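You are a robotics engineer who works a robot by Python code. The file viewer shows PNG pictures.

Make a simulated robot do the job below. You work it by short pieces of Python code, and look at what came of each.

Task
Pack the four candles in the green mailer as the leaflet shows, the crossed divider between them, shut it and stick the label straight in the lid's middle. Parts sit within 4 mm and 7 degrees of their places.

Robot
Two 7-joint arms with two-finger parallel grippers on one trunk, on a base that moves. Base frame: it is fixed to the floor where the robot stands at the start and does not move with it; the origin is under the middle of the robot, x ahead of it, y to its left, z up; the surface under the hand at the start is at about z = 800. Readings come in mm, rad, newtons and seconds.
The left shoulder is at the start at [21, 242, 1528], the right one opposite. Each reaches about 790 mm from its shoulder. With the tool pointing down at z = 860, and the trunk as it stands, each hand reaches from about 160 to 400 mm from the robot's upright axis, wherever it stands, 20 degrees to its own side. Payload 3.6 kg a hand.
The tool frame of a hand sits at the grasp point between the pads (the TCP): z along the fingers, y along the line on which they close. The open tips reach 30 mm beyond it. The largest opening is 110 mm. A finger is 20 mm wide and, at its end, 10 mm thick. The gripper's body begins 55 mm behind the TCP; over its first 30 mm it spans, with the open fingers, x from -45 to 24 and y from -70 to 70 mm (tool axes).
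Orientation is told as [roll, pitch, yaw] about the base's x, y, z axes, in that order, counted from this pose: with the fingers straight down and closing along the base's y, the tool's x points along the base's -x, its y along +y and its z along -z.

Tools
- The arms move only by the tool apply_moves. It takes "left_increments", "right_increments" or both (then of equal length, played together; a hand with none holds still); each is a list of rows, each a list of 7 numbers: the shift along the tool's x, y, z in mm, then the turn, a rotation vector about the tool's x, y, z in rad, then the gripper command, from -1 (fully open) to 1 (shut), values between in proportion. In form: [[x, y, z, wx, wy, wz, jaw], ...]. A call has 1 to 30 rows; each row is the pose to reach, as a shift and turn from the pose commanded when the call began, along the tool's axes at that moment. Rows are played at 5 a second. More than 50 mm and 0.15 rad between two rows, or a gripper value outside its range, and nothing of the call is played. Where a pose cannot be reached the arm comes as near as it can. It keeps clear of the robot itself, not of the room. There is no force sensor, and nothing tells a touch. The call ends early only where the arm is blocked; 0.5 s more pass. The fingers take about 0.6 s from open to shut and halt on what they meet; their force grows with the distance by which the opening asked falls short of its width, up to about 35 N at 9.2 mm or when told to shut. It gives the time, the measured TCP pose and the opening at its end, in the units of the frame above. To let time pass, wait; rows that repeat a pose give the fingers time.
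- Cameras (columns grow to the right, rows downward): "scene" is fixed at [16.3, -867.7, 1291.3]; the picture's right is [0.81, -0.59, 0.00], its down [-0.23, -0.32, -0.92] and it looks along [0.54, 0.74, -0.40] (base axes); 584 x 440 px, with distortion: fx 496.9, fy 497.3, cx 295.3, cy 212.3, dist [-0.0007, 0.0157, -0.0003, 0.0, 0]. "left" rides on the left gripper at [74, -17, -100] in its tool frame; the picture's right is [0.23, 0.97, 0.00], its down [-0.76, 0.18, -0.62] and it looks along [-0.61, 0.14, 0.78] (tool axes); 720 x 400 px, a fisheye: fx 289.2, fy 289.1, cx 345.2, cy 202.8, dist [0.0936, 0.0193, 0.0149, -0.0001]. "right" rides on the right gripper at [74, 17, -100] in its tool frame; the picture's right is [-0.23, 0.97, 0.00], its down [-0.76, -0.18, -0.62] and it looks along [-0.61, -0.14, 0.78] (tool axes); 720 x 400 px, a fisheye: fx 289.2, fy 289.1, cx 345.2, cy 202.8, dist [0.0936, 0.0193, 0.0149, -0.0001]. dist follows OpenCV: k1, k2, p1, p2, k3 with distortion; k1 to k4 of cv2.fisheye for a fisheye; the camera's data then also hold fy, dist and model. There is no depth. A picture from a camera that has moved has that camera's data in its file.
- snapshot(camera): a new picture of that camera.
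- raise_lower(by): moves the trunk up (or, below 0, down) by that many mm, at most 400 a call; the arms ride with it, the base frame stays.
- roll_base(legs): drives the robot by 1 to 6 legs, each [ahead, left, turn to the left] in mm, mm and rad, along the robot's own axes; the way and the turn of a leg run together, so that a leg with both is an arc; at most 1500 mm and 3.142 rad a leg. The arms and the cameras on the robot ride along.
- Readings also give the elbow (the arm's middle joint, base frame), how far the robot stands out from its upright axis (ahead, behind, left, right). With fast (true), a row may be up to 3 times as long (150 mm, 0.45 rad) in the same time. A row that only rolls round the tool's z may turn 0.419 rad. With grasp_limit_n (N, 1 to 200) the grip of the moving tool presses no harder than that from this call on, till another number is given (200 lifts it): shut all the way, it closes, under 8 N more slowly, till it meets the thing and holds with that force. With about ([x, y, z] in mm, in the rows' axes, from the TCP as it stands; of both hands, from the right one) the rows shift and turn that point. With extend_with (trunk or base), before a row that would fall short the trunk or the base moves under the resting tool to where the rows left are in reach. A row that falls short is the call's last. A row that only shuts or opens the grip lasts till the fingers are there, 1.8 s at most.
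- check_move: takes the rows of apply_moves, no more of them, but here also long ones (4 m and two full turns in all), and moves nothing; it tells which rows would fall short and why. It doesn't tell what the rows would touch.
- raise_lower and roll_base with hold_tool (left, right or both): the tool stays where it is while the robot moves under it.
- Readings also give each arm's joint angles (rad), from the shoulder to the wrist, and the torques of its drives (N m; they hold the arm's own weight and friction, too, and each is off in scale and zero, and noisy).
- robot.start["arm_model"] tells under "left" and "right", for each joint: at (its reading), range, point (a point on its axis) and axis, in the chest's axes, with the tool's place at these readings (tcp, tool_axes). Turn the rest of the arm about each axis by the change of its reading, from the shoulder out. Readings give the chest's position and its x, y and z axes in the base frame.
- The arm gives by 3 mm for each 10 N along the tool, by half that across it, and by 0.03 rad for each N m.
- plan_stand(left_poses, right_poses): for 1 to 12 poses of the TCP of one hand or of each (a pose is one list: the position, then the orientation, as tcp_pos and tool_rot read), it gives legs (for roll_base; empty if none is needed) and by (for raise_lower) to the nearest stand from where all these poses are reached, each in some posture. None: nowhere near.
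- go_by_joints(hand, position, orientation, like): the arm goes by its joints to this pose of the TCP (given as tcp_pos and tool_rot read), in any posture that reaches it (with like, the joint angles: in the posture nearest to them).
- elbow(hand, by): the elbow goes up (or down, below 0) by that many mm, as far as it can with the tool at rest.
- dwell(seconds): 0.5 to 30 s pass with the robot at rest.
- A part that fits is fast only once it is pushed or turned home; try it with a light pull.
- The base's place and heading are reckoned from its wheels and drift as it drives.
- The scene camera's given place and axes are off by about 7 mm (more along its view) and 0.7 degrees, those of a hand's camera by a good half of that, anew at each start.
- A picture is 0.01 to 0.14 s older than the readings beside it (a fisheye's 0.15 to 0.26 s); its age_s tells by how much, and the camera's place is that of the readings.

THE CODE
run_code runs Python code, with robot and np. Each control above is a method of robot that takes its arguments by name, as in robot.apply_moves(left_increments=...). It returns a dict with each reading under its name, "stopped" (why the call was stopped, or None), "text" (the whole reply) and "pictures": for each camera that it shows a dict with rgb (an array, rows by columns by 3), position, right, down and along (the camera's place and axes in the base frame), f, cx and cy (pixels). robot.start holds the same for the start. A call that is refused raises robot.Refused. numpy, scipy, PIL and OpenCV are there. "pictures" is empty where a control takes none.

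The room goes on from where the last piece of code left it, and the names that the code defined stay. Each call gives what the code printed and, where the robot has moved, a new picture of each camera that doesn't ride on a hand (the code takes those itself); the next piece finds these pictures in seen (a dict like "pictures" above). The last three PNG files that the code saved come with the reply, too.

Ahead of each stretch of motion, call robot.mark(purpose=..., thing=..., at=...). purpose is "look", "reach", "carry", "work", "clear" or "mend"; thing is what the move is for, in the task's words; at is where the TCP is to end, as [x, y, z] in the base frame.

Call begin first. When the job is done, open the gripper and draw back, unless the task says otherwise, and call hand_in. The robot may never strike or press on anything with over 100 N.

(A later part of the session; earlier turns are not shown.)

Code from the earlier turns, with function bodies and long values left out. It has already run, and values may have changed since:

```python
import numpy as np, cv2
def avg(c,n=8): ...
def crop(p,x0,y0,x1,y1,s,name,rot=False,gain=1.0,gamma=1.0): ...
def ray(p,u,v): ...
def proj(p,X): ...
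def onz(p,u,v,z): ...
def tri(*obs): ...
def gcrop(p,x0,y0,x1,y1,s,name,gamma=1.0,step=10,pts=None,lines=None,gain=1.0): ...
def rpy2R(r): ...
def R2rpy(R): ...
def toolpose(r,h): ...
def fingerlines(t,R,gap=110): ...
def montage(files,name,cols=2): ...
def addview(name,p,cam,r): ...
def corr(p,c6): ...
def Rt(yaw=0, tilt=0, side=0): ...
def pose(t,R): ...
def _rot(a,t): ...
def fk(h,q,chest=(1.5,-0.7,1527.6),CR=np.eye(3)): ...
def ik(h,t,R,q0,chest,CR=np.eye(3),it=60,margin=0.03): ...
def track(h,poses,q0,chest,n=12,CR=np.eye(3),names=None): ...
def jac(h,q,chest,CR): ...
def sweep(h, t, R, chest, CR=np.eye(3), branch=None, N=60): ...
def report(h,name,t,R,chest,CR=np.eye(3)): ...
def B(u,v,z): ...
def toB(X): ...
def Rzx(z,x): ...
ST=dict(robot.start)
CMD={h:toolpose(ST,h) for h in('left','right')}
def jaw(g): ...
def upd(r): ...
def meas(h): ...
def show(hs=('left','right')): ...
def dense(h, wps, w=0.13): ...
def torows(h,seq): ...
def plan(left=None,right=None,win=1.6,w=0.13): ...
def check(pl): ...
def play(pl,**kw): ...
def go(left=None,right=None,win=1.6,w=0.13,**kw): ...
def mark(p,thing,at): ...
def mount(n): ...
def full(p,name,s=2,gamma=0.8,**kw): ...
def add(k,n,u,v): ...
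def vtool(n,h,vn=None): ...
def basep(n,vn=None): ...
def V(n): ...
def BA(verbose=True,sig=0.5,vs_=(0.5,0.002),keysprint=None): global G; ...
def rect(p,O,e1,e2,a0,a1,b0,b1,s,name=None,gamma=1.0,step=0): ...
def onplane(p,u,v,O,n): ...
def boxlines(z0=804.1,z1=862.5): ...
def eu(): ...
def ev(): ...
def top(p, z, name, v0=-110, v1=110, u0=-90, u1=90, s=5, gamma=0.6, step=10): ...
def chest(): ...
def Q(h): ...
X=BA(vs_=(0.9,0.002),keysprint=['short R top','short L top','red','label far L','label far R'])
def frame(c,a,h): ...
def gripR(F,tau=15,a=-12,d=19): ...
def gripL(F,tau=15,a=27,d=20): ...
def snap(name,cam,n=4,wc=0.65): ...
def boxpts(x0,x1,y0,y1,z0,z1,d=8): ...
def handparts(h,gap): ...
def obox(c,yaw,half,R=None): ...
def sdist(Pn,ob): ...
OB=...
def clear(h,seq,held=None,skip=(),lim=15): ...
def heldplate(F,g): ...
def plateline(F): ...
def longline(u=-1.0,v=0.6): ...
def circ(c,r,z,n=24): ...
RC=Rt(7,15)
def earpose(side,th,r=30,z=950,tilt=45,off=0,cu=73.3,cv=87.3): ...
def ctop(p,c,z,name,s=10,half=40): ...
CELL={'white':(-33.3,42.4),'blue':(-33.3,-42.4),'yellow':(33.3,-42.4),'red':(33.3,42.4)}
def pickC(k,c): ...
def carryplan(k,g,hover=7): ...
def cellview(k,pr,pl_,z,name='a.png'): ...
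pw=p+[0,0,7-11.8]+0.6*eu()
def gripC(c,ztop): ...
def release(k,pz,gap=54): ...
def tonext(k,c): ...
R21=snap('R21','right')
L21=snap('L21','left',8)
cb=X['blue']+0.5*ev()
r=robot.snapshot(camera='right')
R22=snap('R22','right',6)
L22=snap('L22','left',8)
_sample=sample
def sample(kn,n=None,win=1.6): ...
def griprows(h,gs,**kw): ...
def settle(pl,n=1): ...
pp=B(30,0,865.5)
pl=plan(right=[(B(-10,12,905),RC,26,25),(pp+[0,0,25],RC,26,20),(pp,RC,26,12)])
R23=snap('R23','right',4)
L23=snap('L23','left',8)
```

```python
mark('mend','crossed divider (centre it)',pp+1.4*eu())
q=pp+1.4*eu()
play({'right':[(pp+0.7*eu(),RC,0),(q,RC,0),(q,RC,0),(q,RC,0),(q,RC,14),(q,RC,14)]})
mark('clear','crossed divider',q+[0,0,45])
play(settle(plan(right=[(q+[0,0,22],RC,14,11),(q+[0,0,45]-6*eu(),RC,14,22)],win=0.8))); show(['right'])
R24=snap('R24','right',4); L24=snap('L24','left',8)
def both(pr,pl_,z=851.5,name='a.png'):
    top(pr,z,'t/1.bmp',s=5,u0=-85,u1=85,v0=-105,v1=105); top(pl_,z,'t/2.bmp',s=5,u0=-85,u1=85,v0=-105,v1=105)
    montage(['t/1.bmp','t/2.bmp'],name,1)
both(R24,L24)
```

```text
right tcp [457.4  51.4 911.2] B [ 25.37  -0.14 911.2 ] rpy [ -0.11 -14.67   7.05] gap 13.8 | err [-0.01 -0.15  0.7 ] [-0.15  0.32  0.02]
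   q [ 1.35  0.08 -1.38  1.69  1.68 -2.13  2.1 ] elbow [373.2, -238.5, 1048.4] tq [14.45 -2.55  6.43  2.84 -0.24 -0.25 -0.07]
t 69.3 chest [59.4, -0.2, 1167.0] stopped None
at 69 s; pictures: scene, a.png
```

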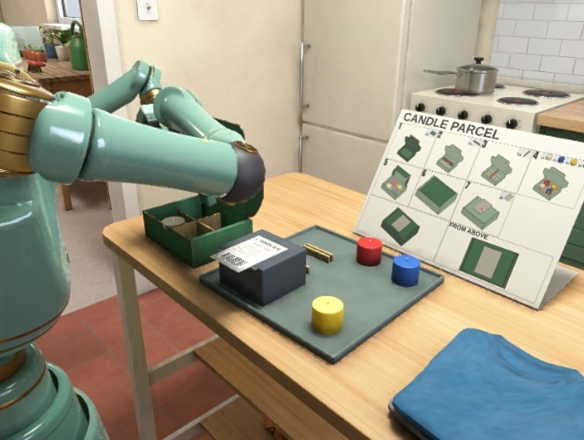

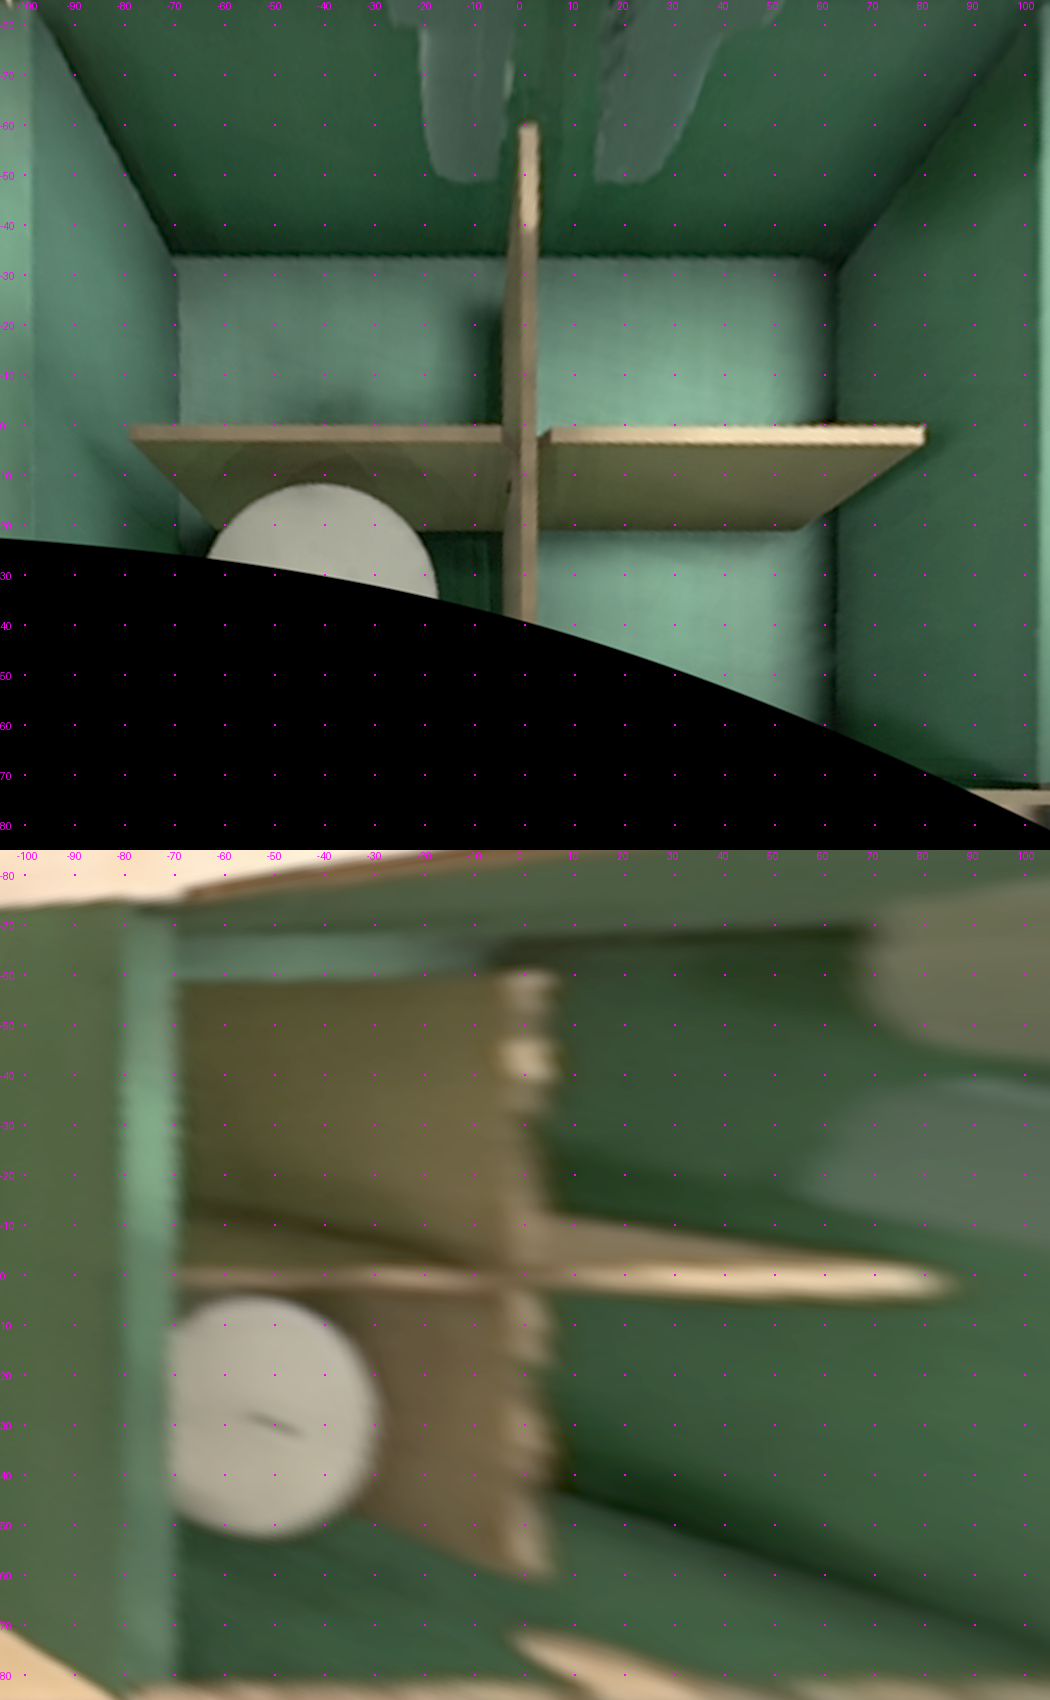

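```python
def gripC(c,ztop): return np.array([c[0],c[1],ztop+17.5])-6.2*eu()
HC=(np.array([[25*np.cos(a),25*np.sin(a),z] for a in np.linspace(0,6.28,24) for z in(-57.5,-37,-17.5)])+6.2*eu())@RC
def tonext(k,c):
    g=gripC(c,848); t=CMD['right'][0]; u=toB(t)[0]; v=toB(t)[1]
    wp=[(B(min(u,0)-4,min(v-30,-30) if v<10 else v-30,932),RC,68,30),(B(min(u,0)-8,-135,945),RC,68,45)]
    if g[0]>520: wp+=[((480,-215,945),RC,68,45)]
    wp+=[(g+[-12,5,68],RC,68,45),(g+[0,0,28],RC,68,22)]
    pl=settle(plan(right=wp)); clear('right',pl['right'],skip=(k,)); return pl,g
pl,g=tonext('blue',cb); check(pl)
mark('reach','blue candle',g)
play(pl); show(['right'])
R25=snap('R25','right'); ctop(R25,cb,848.5,'t/1.bmp'); ctop(R25,X['red'],848.5,'t/2.bmp'); montage(['t/1.bmp','t/2.bmp'],'a.png'); full(R25,'b.png')
```

```text
right 17 rows; near: {}
17 rows: every row is in reach
right tcp [ 663.4 -338.7  893.9] B [ 182.29 -412.44  893.9 ] rpy [ -0.06 -14.73   6.99] gap 67.7 | err [0.81 0.08 0.4 ] [-0.09  0.27 -0.02]
   q [ 1.27  0.59 -0.89  1.03  1.52 -1.73  0.68] elbow [327.9, -397.7, 1059.6] tq [16.89  2.77  4.74  4.09 -0.18  0.06 -0.04]
t 72.9 chest [59.3, -0.3, 1167.1] stopped None
at 73 s; pictures: scene, a.png, b.png
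```

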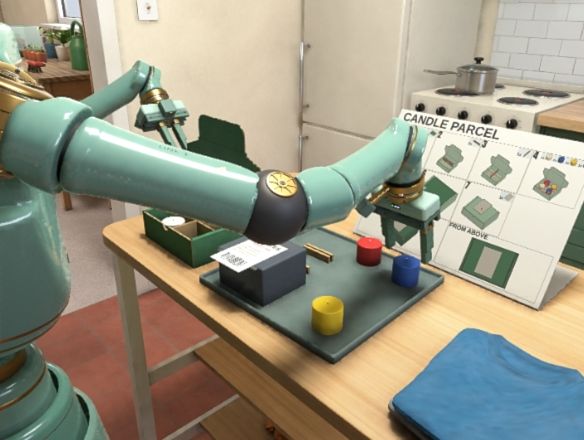

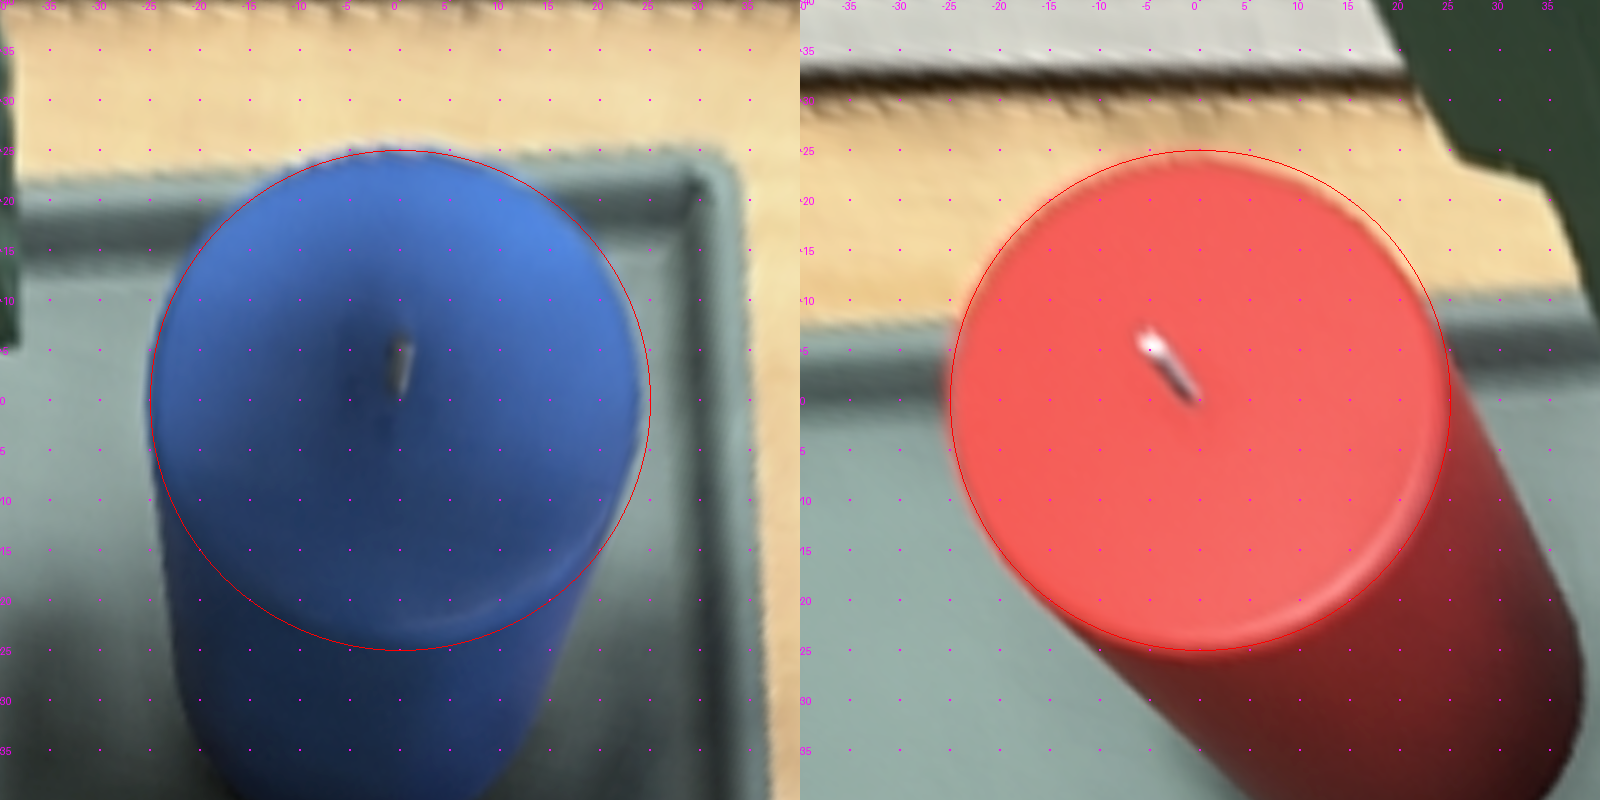

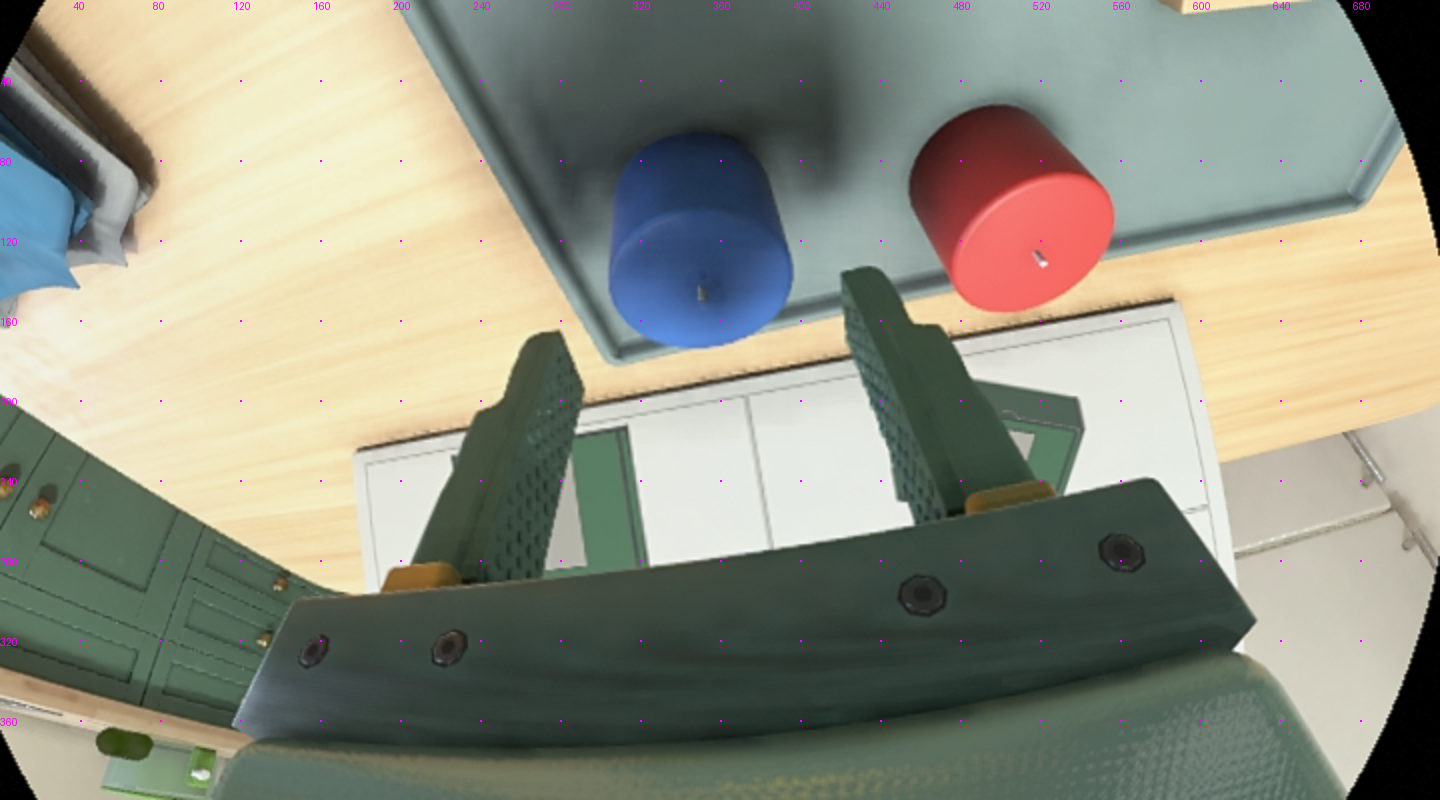

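```python
CELL.update(blue=(-33.5,-43.0),yellow=(33.0,-43.0))
def pickC(k,c):
    g=gripC(c,848); mark('reach',k+' candle',g)
    pl=plan(right=[(g,RC,68,14)],win=1); pl['right']+=[(g,RC,56),(g,RC,41),(g,RC,41)]; play(pl); show(['right']); return g
def carryplan(k,g,hover=5):
    u,v=CELL[k]; p=gripC(B(u,v,0),843)
    wp=[(g+[0,0,25],RC,41,15),(g+[-20,5,85],RC,41,35)]
    if g[0]>520: wp+=[((475,-205,962),RC,41,45)]
    wp+=[(B(min(u,0)-8,-135,960),RC,41,45),(p+[0,0,82]-3*eu(),RC,41,40),(p+[0,0,52],RC,41,20),(p+[0,0,hover],RC,41,13)]
    pl=settle(plan(right=wp)); clear('right',pl['right'],HC,skip=(k,'table')); return pl,p
cb=cb+0.3*ev()+0.3*eu()
g=pickC('blue',cb)
assert 46<ST['right_finger_gap']<51
pl,p=carryplan('blue',g); check(pl)
mark('carry','blue candle',p)
play(pl); show(['right'])
R26=snap('R26','right'); L26=snap('L26','left',8); cellview('blue',R26,L26,849)
```

```text
right tcp [ 663.4 -337.7  864.6] B [ 182.42 -411.45  864.6 ] rpy [  0.   -14.67   7.05] gap 48.0 | err [ 0.55  0.74 -0.9 ] [-0.04  0.33  0.05]
   q [ 1.23  0.57 -0.89  0.98  1.47 -1.65  0.62] elbow [330.5, -389.6, 1045.9] tq [17.74  2.09  4.9   4.28 -0.07  0.1  -0.08]
t 75.1 chest [59.4, -0.4, 1167.1] stopped None
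right 22 rows; near: {('held', 'front'): (11.6, 15), ('held', 'long'): (6.4, 21), ('f1', 'short'): (10.9, 21), ('f2', 'wallR'): (12.2, 21)}
22 rows: every row is in reach
right tcp [399.1   0.4 865.2] B [-38.71 -43.66 865.2 ] rpy [ -0.06 -14.95   6.88] gap 48.0 | err [ 1.06 -0.53 -0.3 ] [-0.06  0.04 -0.14]
   q [ 1.22  0.25 -1.46  1.98  1.57 -2.14  2.24] elbow [350.6, -290.1, 1014.1] tq [12.39 -2.49  6.24  3.84 -0.4  -0.2   0.03]
t 79.7 chest [60.3, 0.8, 1168.1] stopped None
at 80 s; pictures: scene, a.png
```

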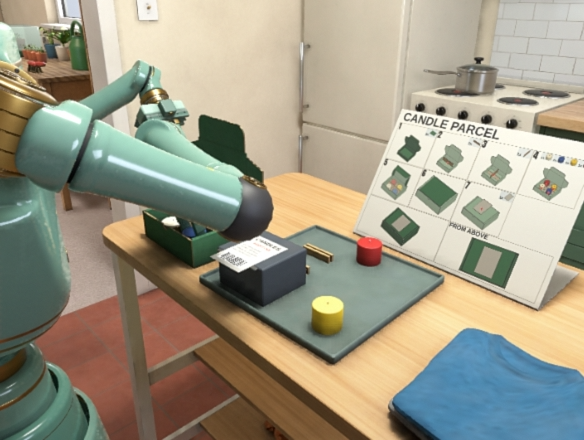

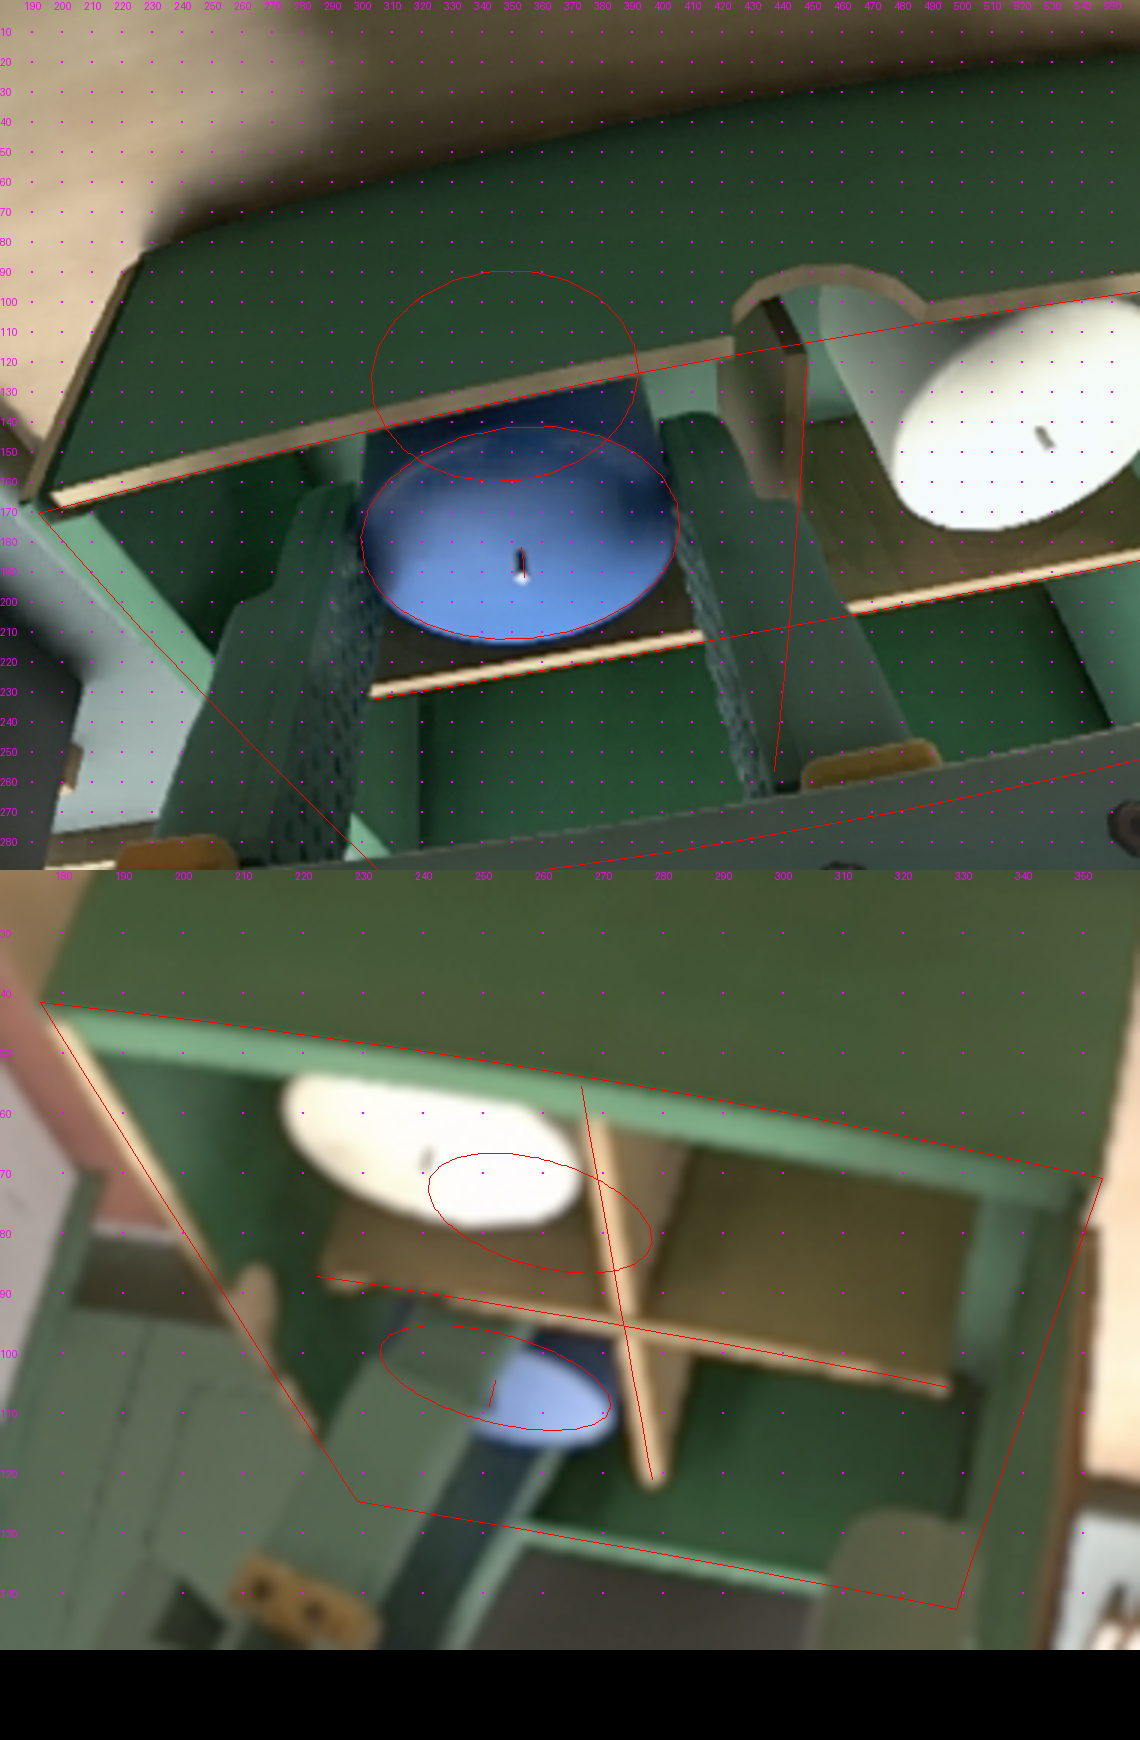

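```python
def setdown(k,pz,gap=53.5):
    mark('carry',k+' candle',pz)
    pl=plan(right=[(pz,RC,41,5)],win=1); play(pl); show(['right'])
def release(k,pz,gap=53.5):
    mark('clear',k+' candle',pz+[0,0,40])
    seq=[(pz,RC,gap),(pz,RC,gap)]+[(pz+[0,0,z],RC,gap) for z in(4,13,26,37,40,40)]
    play({'right':seq}); show(['right'])
pb=p+[0,0,5-7.2]
setdown('blue',pb)
release('blue',pb+[0,0,0.5])
R27=snap('R27','right'); L27=snap('L27','left',8); cellview('blue',R27,L27,845); both(R27,L27,845,'b.png')
```

```text
right tcp [398.5   0.9 860. ] B [-39.24 -43.09 860.  ] rpy [ -0.17 -14.95   6.88] gap 48.0 | err [ 0.46 -0.03  1.7 ] [-0.17  0.03 -0.17]
   q [ 1.21  0.26 -1.47  1.98  1.55 -2.13  2.23] elbow [346.5, -292.8, 1009.1] tq [10.9  -2.32  5.2   3.21 -0.31  0.02 -0.13]
t 80.4 chest [60.2, 0.8, 1168.2] stopped None
right tcp [398.2   2.1 898.2] B [-39.4  -41.86 898.2 ] rpy [ -0.06 -14.95   6.88] gap 52.8 | err [ 0.16  1.17 -0.6 ] [-0.06  0.04 -0.14]
   q [ 1.32  0.25 -1.46  2.02  1.71 -2.18  2.31] elbow [365.2, -289.7, 1044.7] tq [12.61 -2.15  6.52  2.85 -0.36 -0.18 -0.12]
t 82.9 chest [60.3, 0.8, 1168.1] stopped None
at 83 s; pictures: scene, a.png, b.png
```

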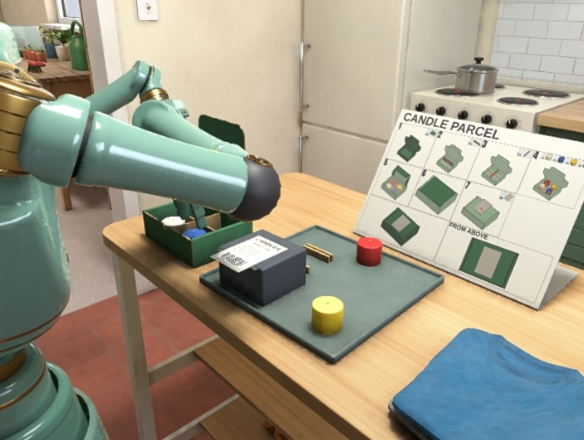

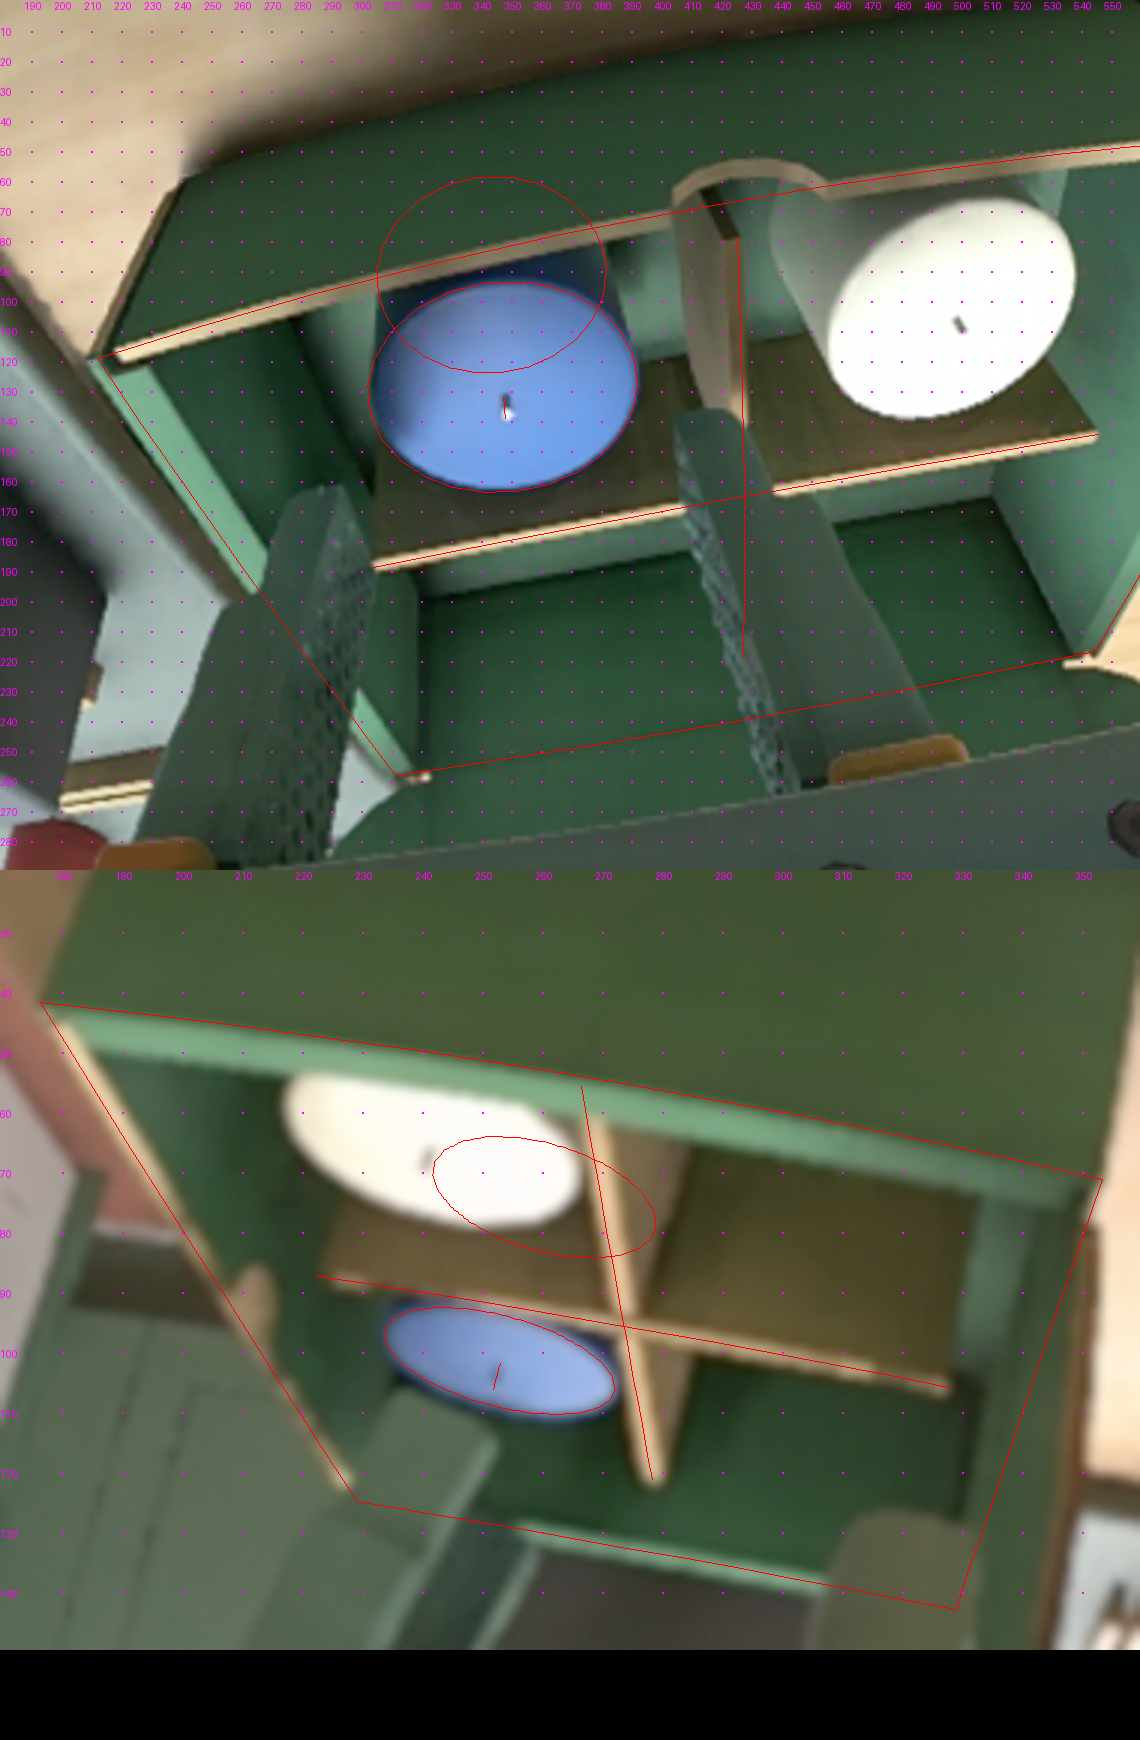

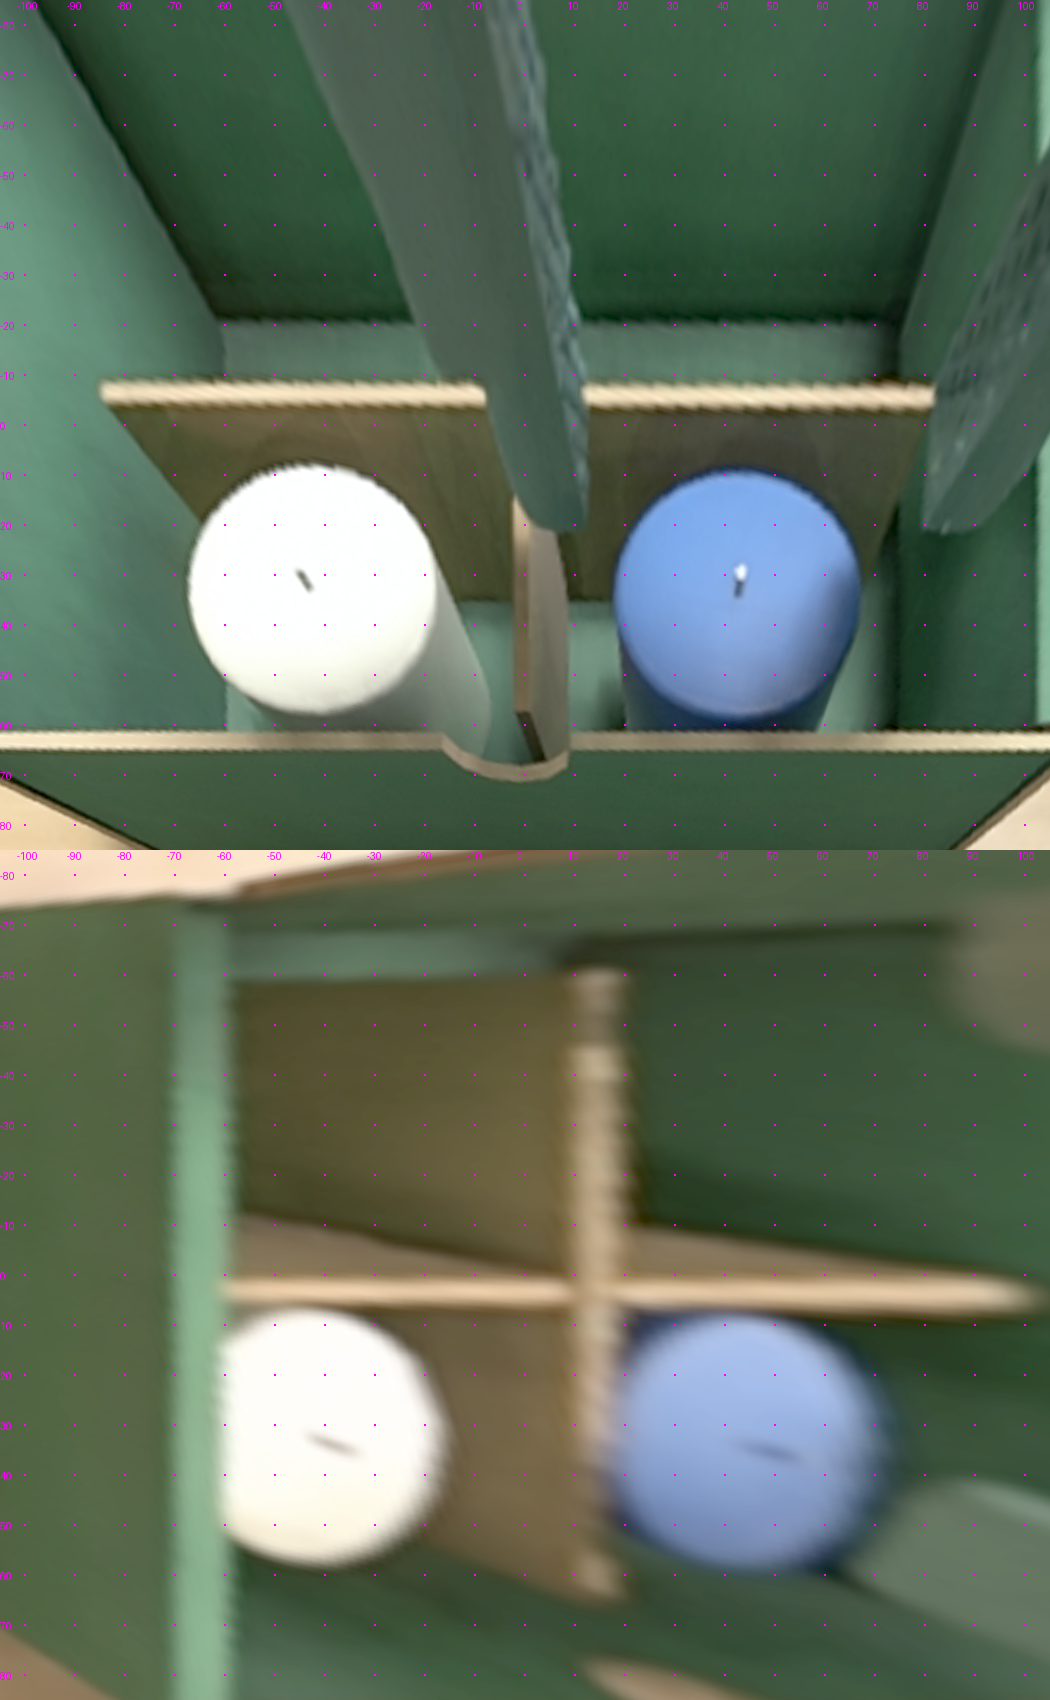

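```python
OB['blue']=obox(B(*CELL['blue'],824),0,(24,24,21))
cy=X['yellow']+0.4*ev()
pl,g=tonext('yellow',cy); check(pl)
mark('reach','yellow candle',g)
play(pl); show(['right'])
R28=snap('R28','right'); ctop(R28,cy,848.5,'a.png'); full(R28,'b.png')
```

```text
right 14 rows; near: {('f2', 'wallR'): (11.9, 0)}
14 rows: every row is in reach
right tcp [ 452.3 -364.7  892.7] B [ -30.4  -412.52  892.7 ] rpy [ -0.06 -14.95   6.99] gap 68.1 | err [-0.17 -1.51 -0.8 ] [-0.06  0.04 -0.02]
   q [ 0.94  1.29 -0.96  2.06  1.63 -1.55  1.06] elbow [167.7, -537.3, 1098.0] tq [ 9.37  6.14  6.84  2.73 -0.24 -0.05 -0.05]
t 85.9 chest [60.3, 0.5, 1167.8] stopped None
at 86 s; pictures: scene, a.png, b.png
```

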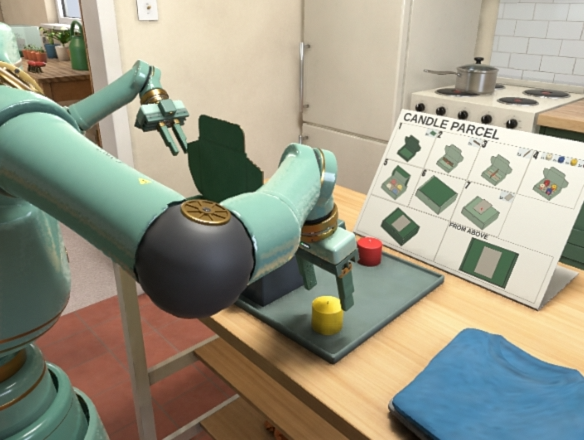

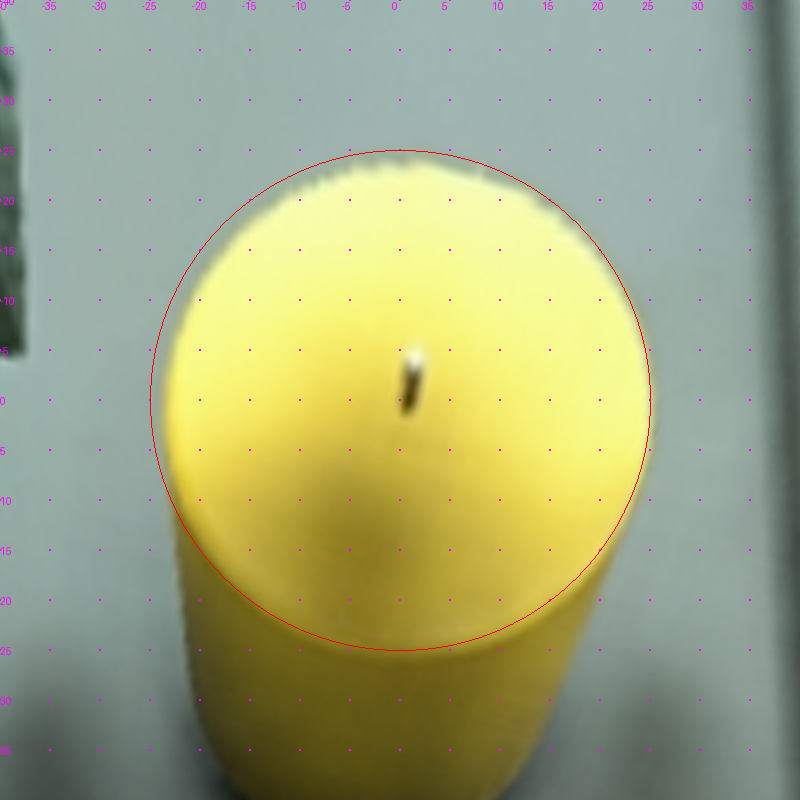

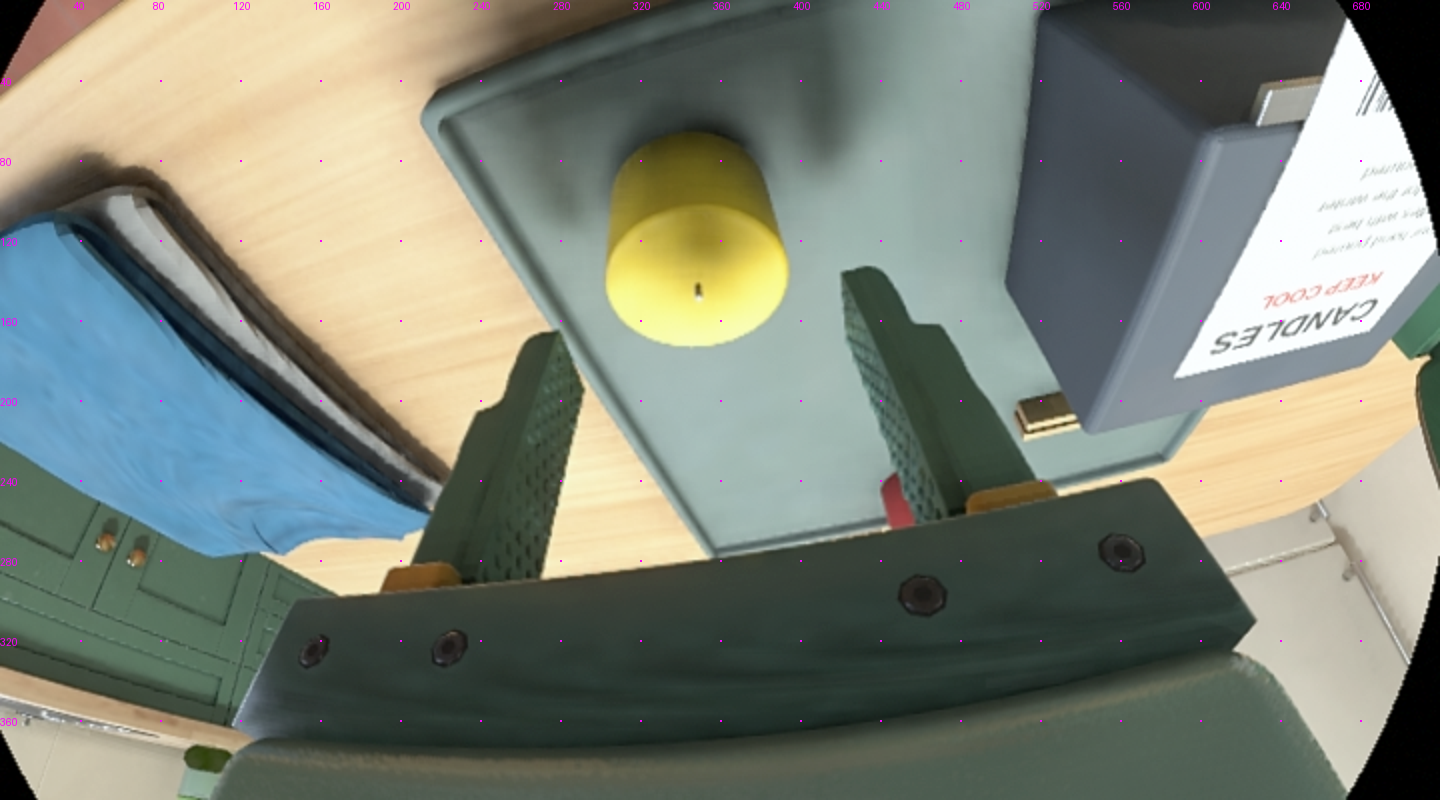

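```python
cy=cy-0.7*ev()-0.8*eu()
g=pickC('yellow',cy)
assert 46<ST['right_finger_gap']<51
pl,p=carryplan('yellow',g); check(pl)
mark('carry','yellow candle',p)
play(pl); show(['right'])
R29=snap('R29','right'); L29=snap('L29','left',8); cellview('yellow',R29,L29,850)
```

```text
right tcp [ 451.7 -365.   865.2] B [ -31.03 -412.74  865.2 ] rpy [  0.06 -14.84   6.99] gap 48.2 | err [-0.06 -1.02 -0.3 ] [0.04 0.17 0.  ]
   q [ 0.89  1.27 -0.98  2.03  1.55 -1.49  1.04] elbow [166.7, -533.1, 1088.8] tq [ 9.59  7.91  7.06  2.49 -0.11 -0.01 -0.09]
t 88.0 chest [60.3, 0.5, 1167.8] stopped None
right 20 rows; near: {('held', 'disp'): (11.8, 5), ('held', 'lid'): (13.5, 16), ('held', 'ears'): (13.5, 15), ('held', 'back'): (13.2, 19), ('body', 'lid'): (14.3, 15), ('body', 'ears'): (14.3, 15), ('held', 'long'): (7.0, 14), ('f1', 'short'): (10.9, 19), ('f2', 'wallR'): (12.2, 19)}
20 rows: every row is in reach
right tcp [463.5   8.9 865.6] B [ 26.25 -43.07 865.6 ] rpy [  0.17 -14.78   6.93] gap 48.2 | err [-0.54 -0.14  0.1 ] [ 0.14  0.24 -0.02]
   q [ 1.21  0.21 -1.35  1.74  1.52 -2.06  1.97] elbow [349.5, -277.5, 1015.6] tq [14.96 -3.51  6.42  3.94 -0.34 -0.3  -0.07]
t 92.3 chest [60.5, 0.8, 1167.7] stopped None
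at 92 s; pictures: scene, a.png
```

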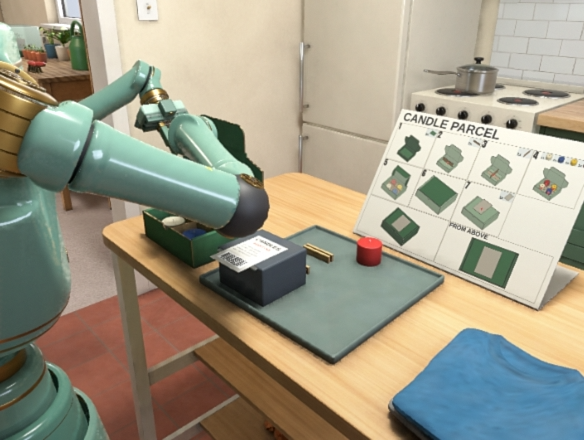

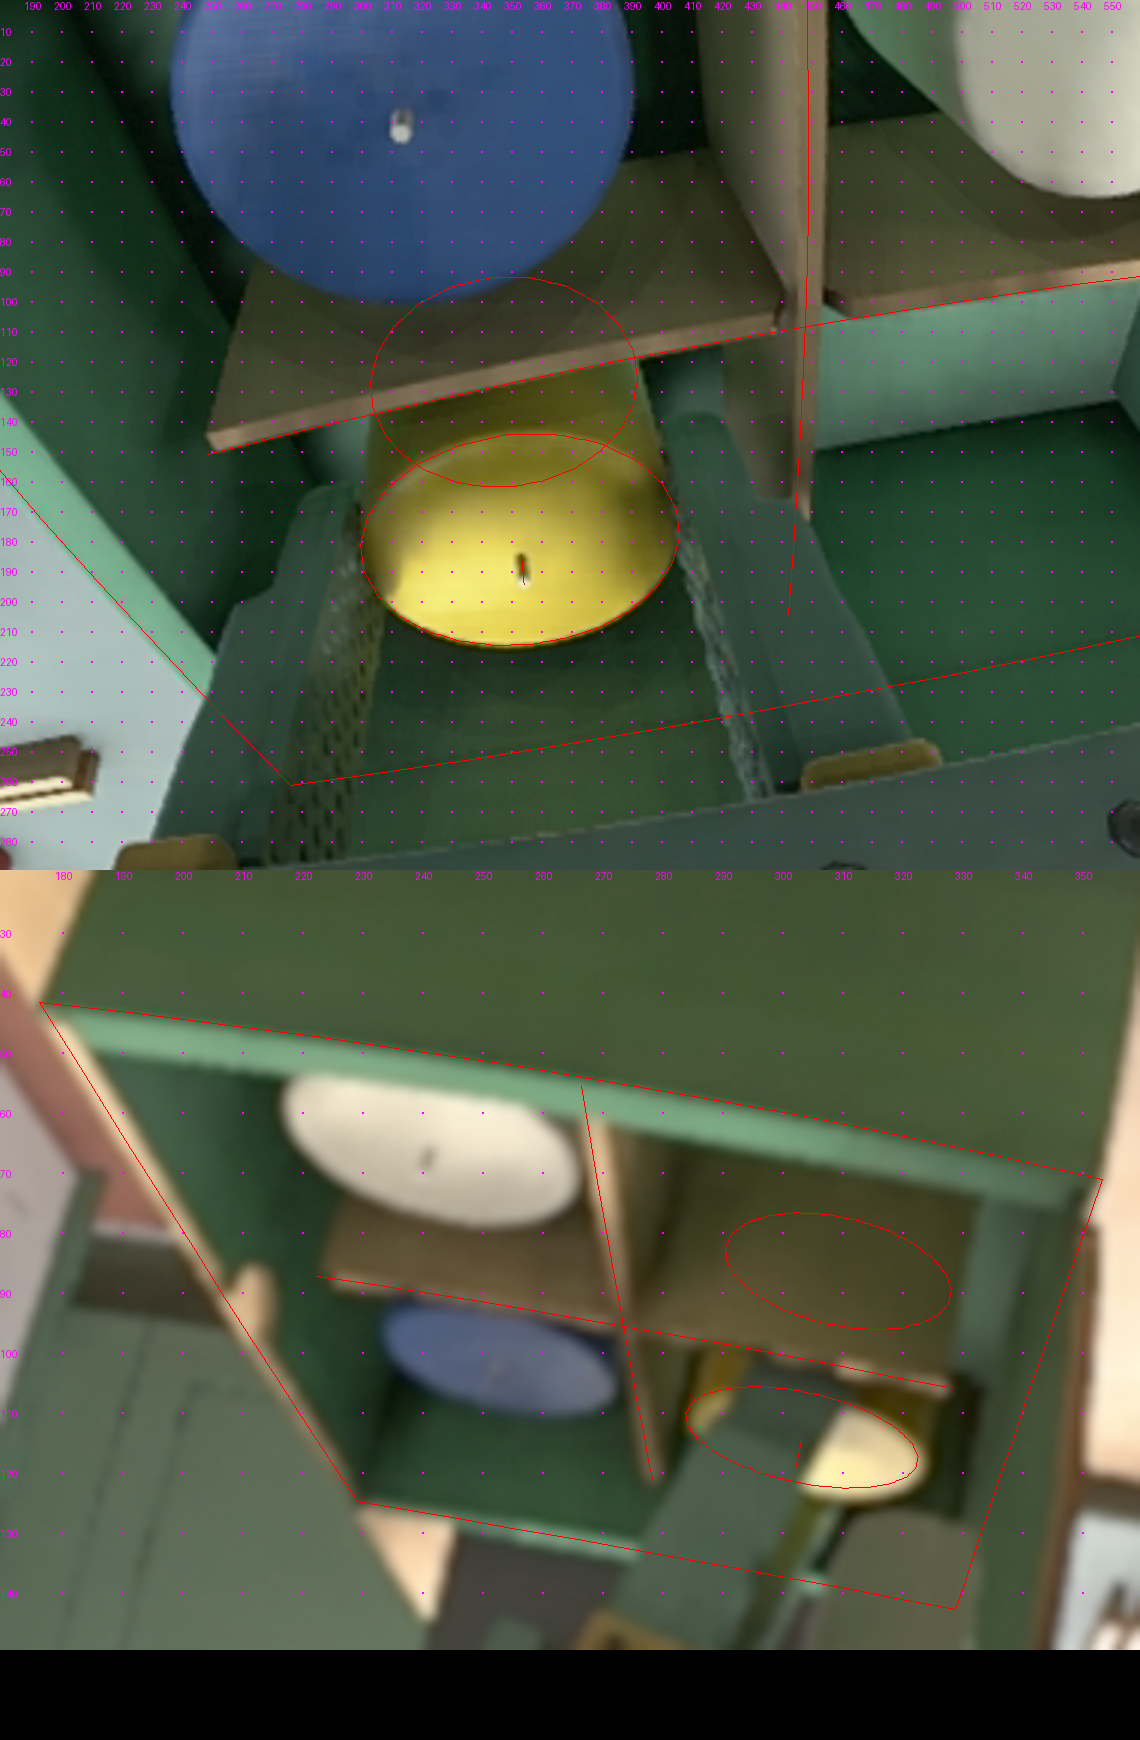

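```python
py=p+[0,0,5-7.0]
setdown('yellow',py)
release('yellow',py+[0,0,0.5])
R30=snap('R30','right'); L30=snap('L30','left',8); cellview('yellow',R30,L30,845)
OB['yellow']=obox(B(*CELL['yellow'],824),0,(24,24,21))
cr=X['red']+0.3*ev()
pl,g=tonext('red',cr); check(pl)
```

```text
right tcp [465.4   9.4 859.8] B [ 28.19 -42.8  859.8 ] rpy [ -0.06 -15.07   7.1 ] gap 48.2 | err [1.36 0.36 1.3 ] [-0.05 -0.08  0.09]
   q [ 1.2   0.2  -1.35  1.74  1.5  -2.05  1.96] elbow [349.6, -277.2, 1011.4] tq [11.96 -1.47  5.31  3.53 -0.13 -0.01 -0.15]
t 93.3 chest [60.2, 0.8, 1167.9] stopped None
right tcp [463.7   9.7 899.9] B [ 26.54 -42.3  899.9 ] rpy [  0.06 -15.07   6.99] gap 53.2 | err [-0.34  0.66  0.9 ] [ 0.06 -0.06  0.  ]
   q [ 1.29  0.21 -1.34  1.78  1.63 -2.12  2.04] elbow [362.3, -276.7, 1037.9] tq [14.24 -1.98  6.54  2.73 -0.2  -0.26 -0.12]
t 95.2 chest [60.3, 0.8, 1167.8] stopped None
right 15 rows; near: {('f2', 'wallR'): (11.6, 0)}
15 rows: every row is in reach
at 95 s; pictures: scene, a.png
```

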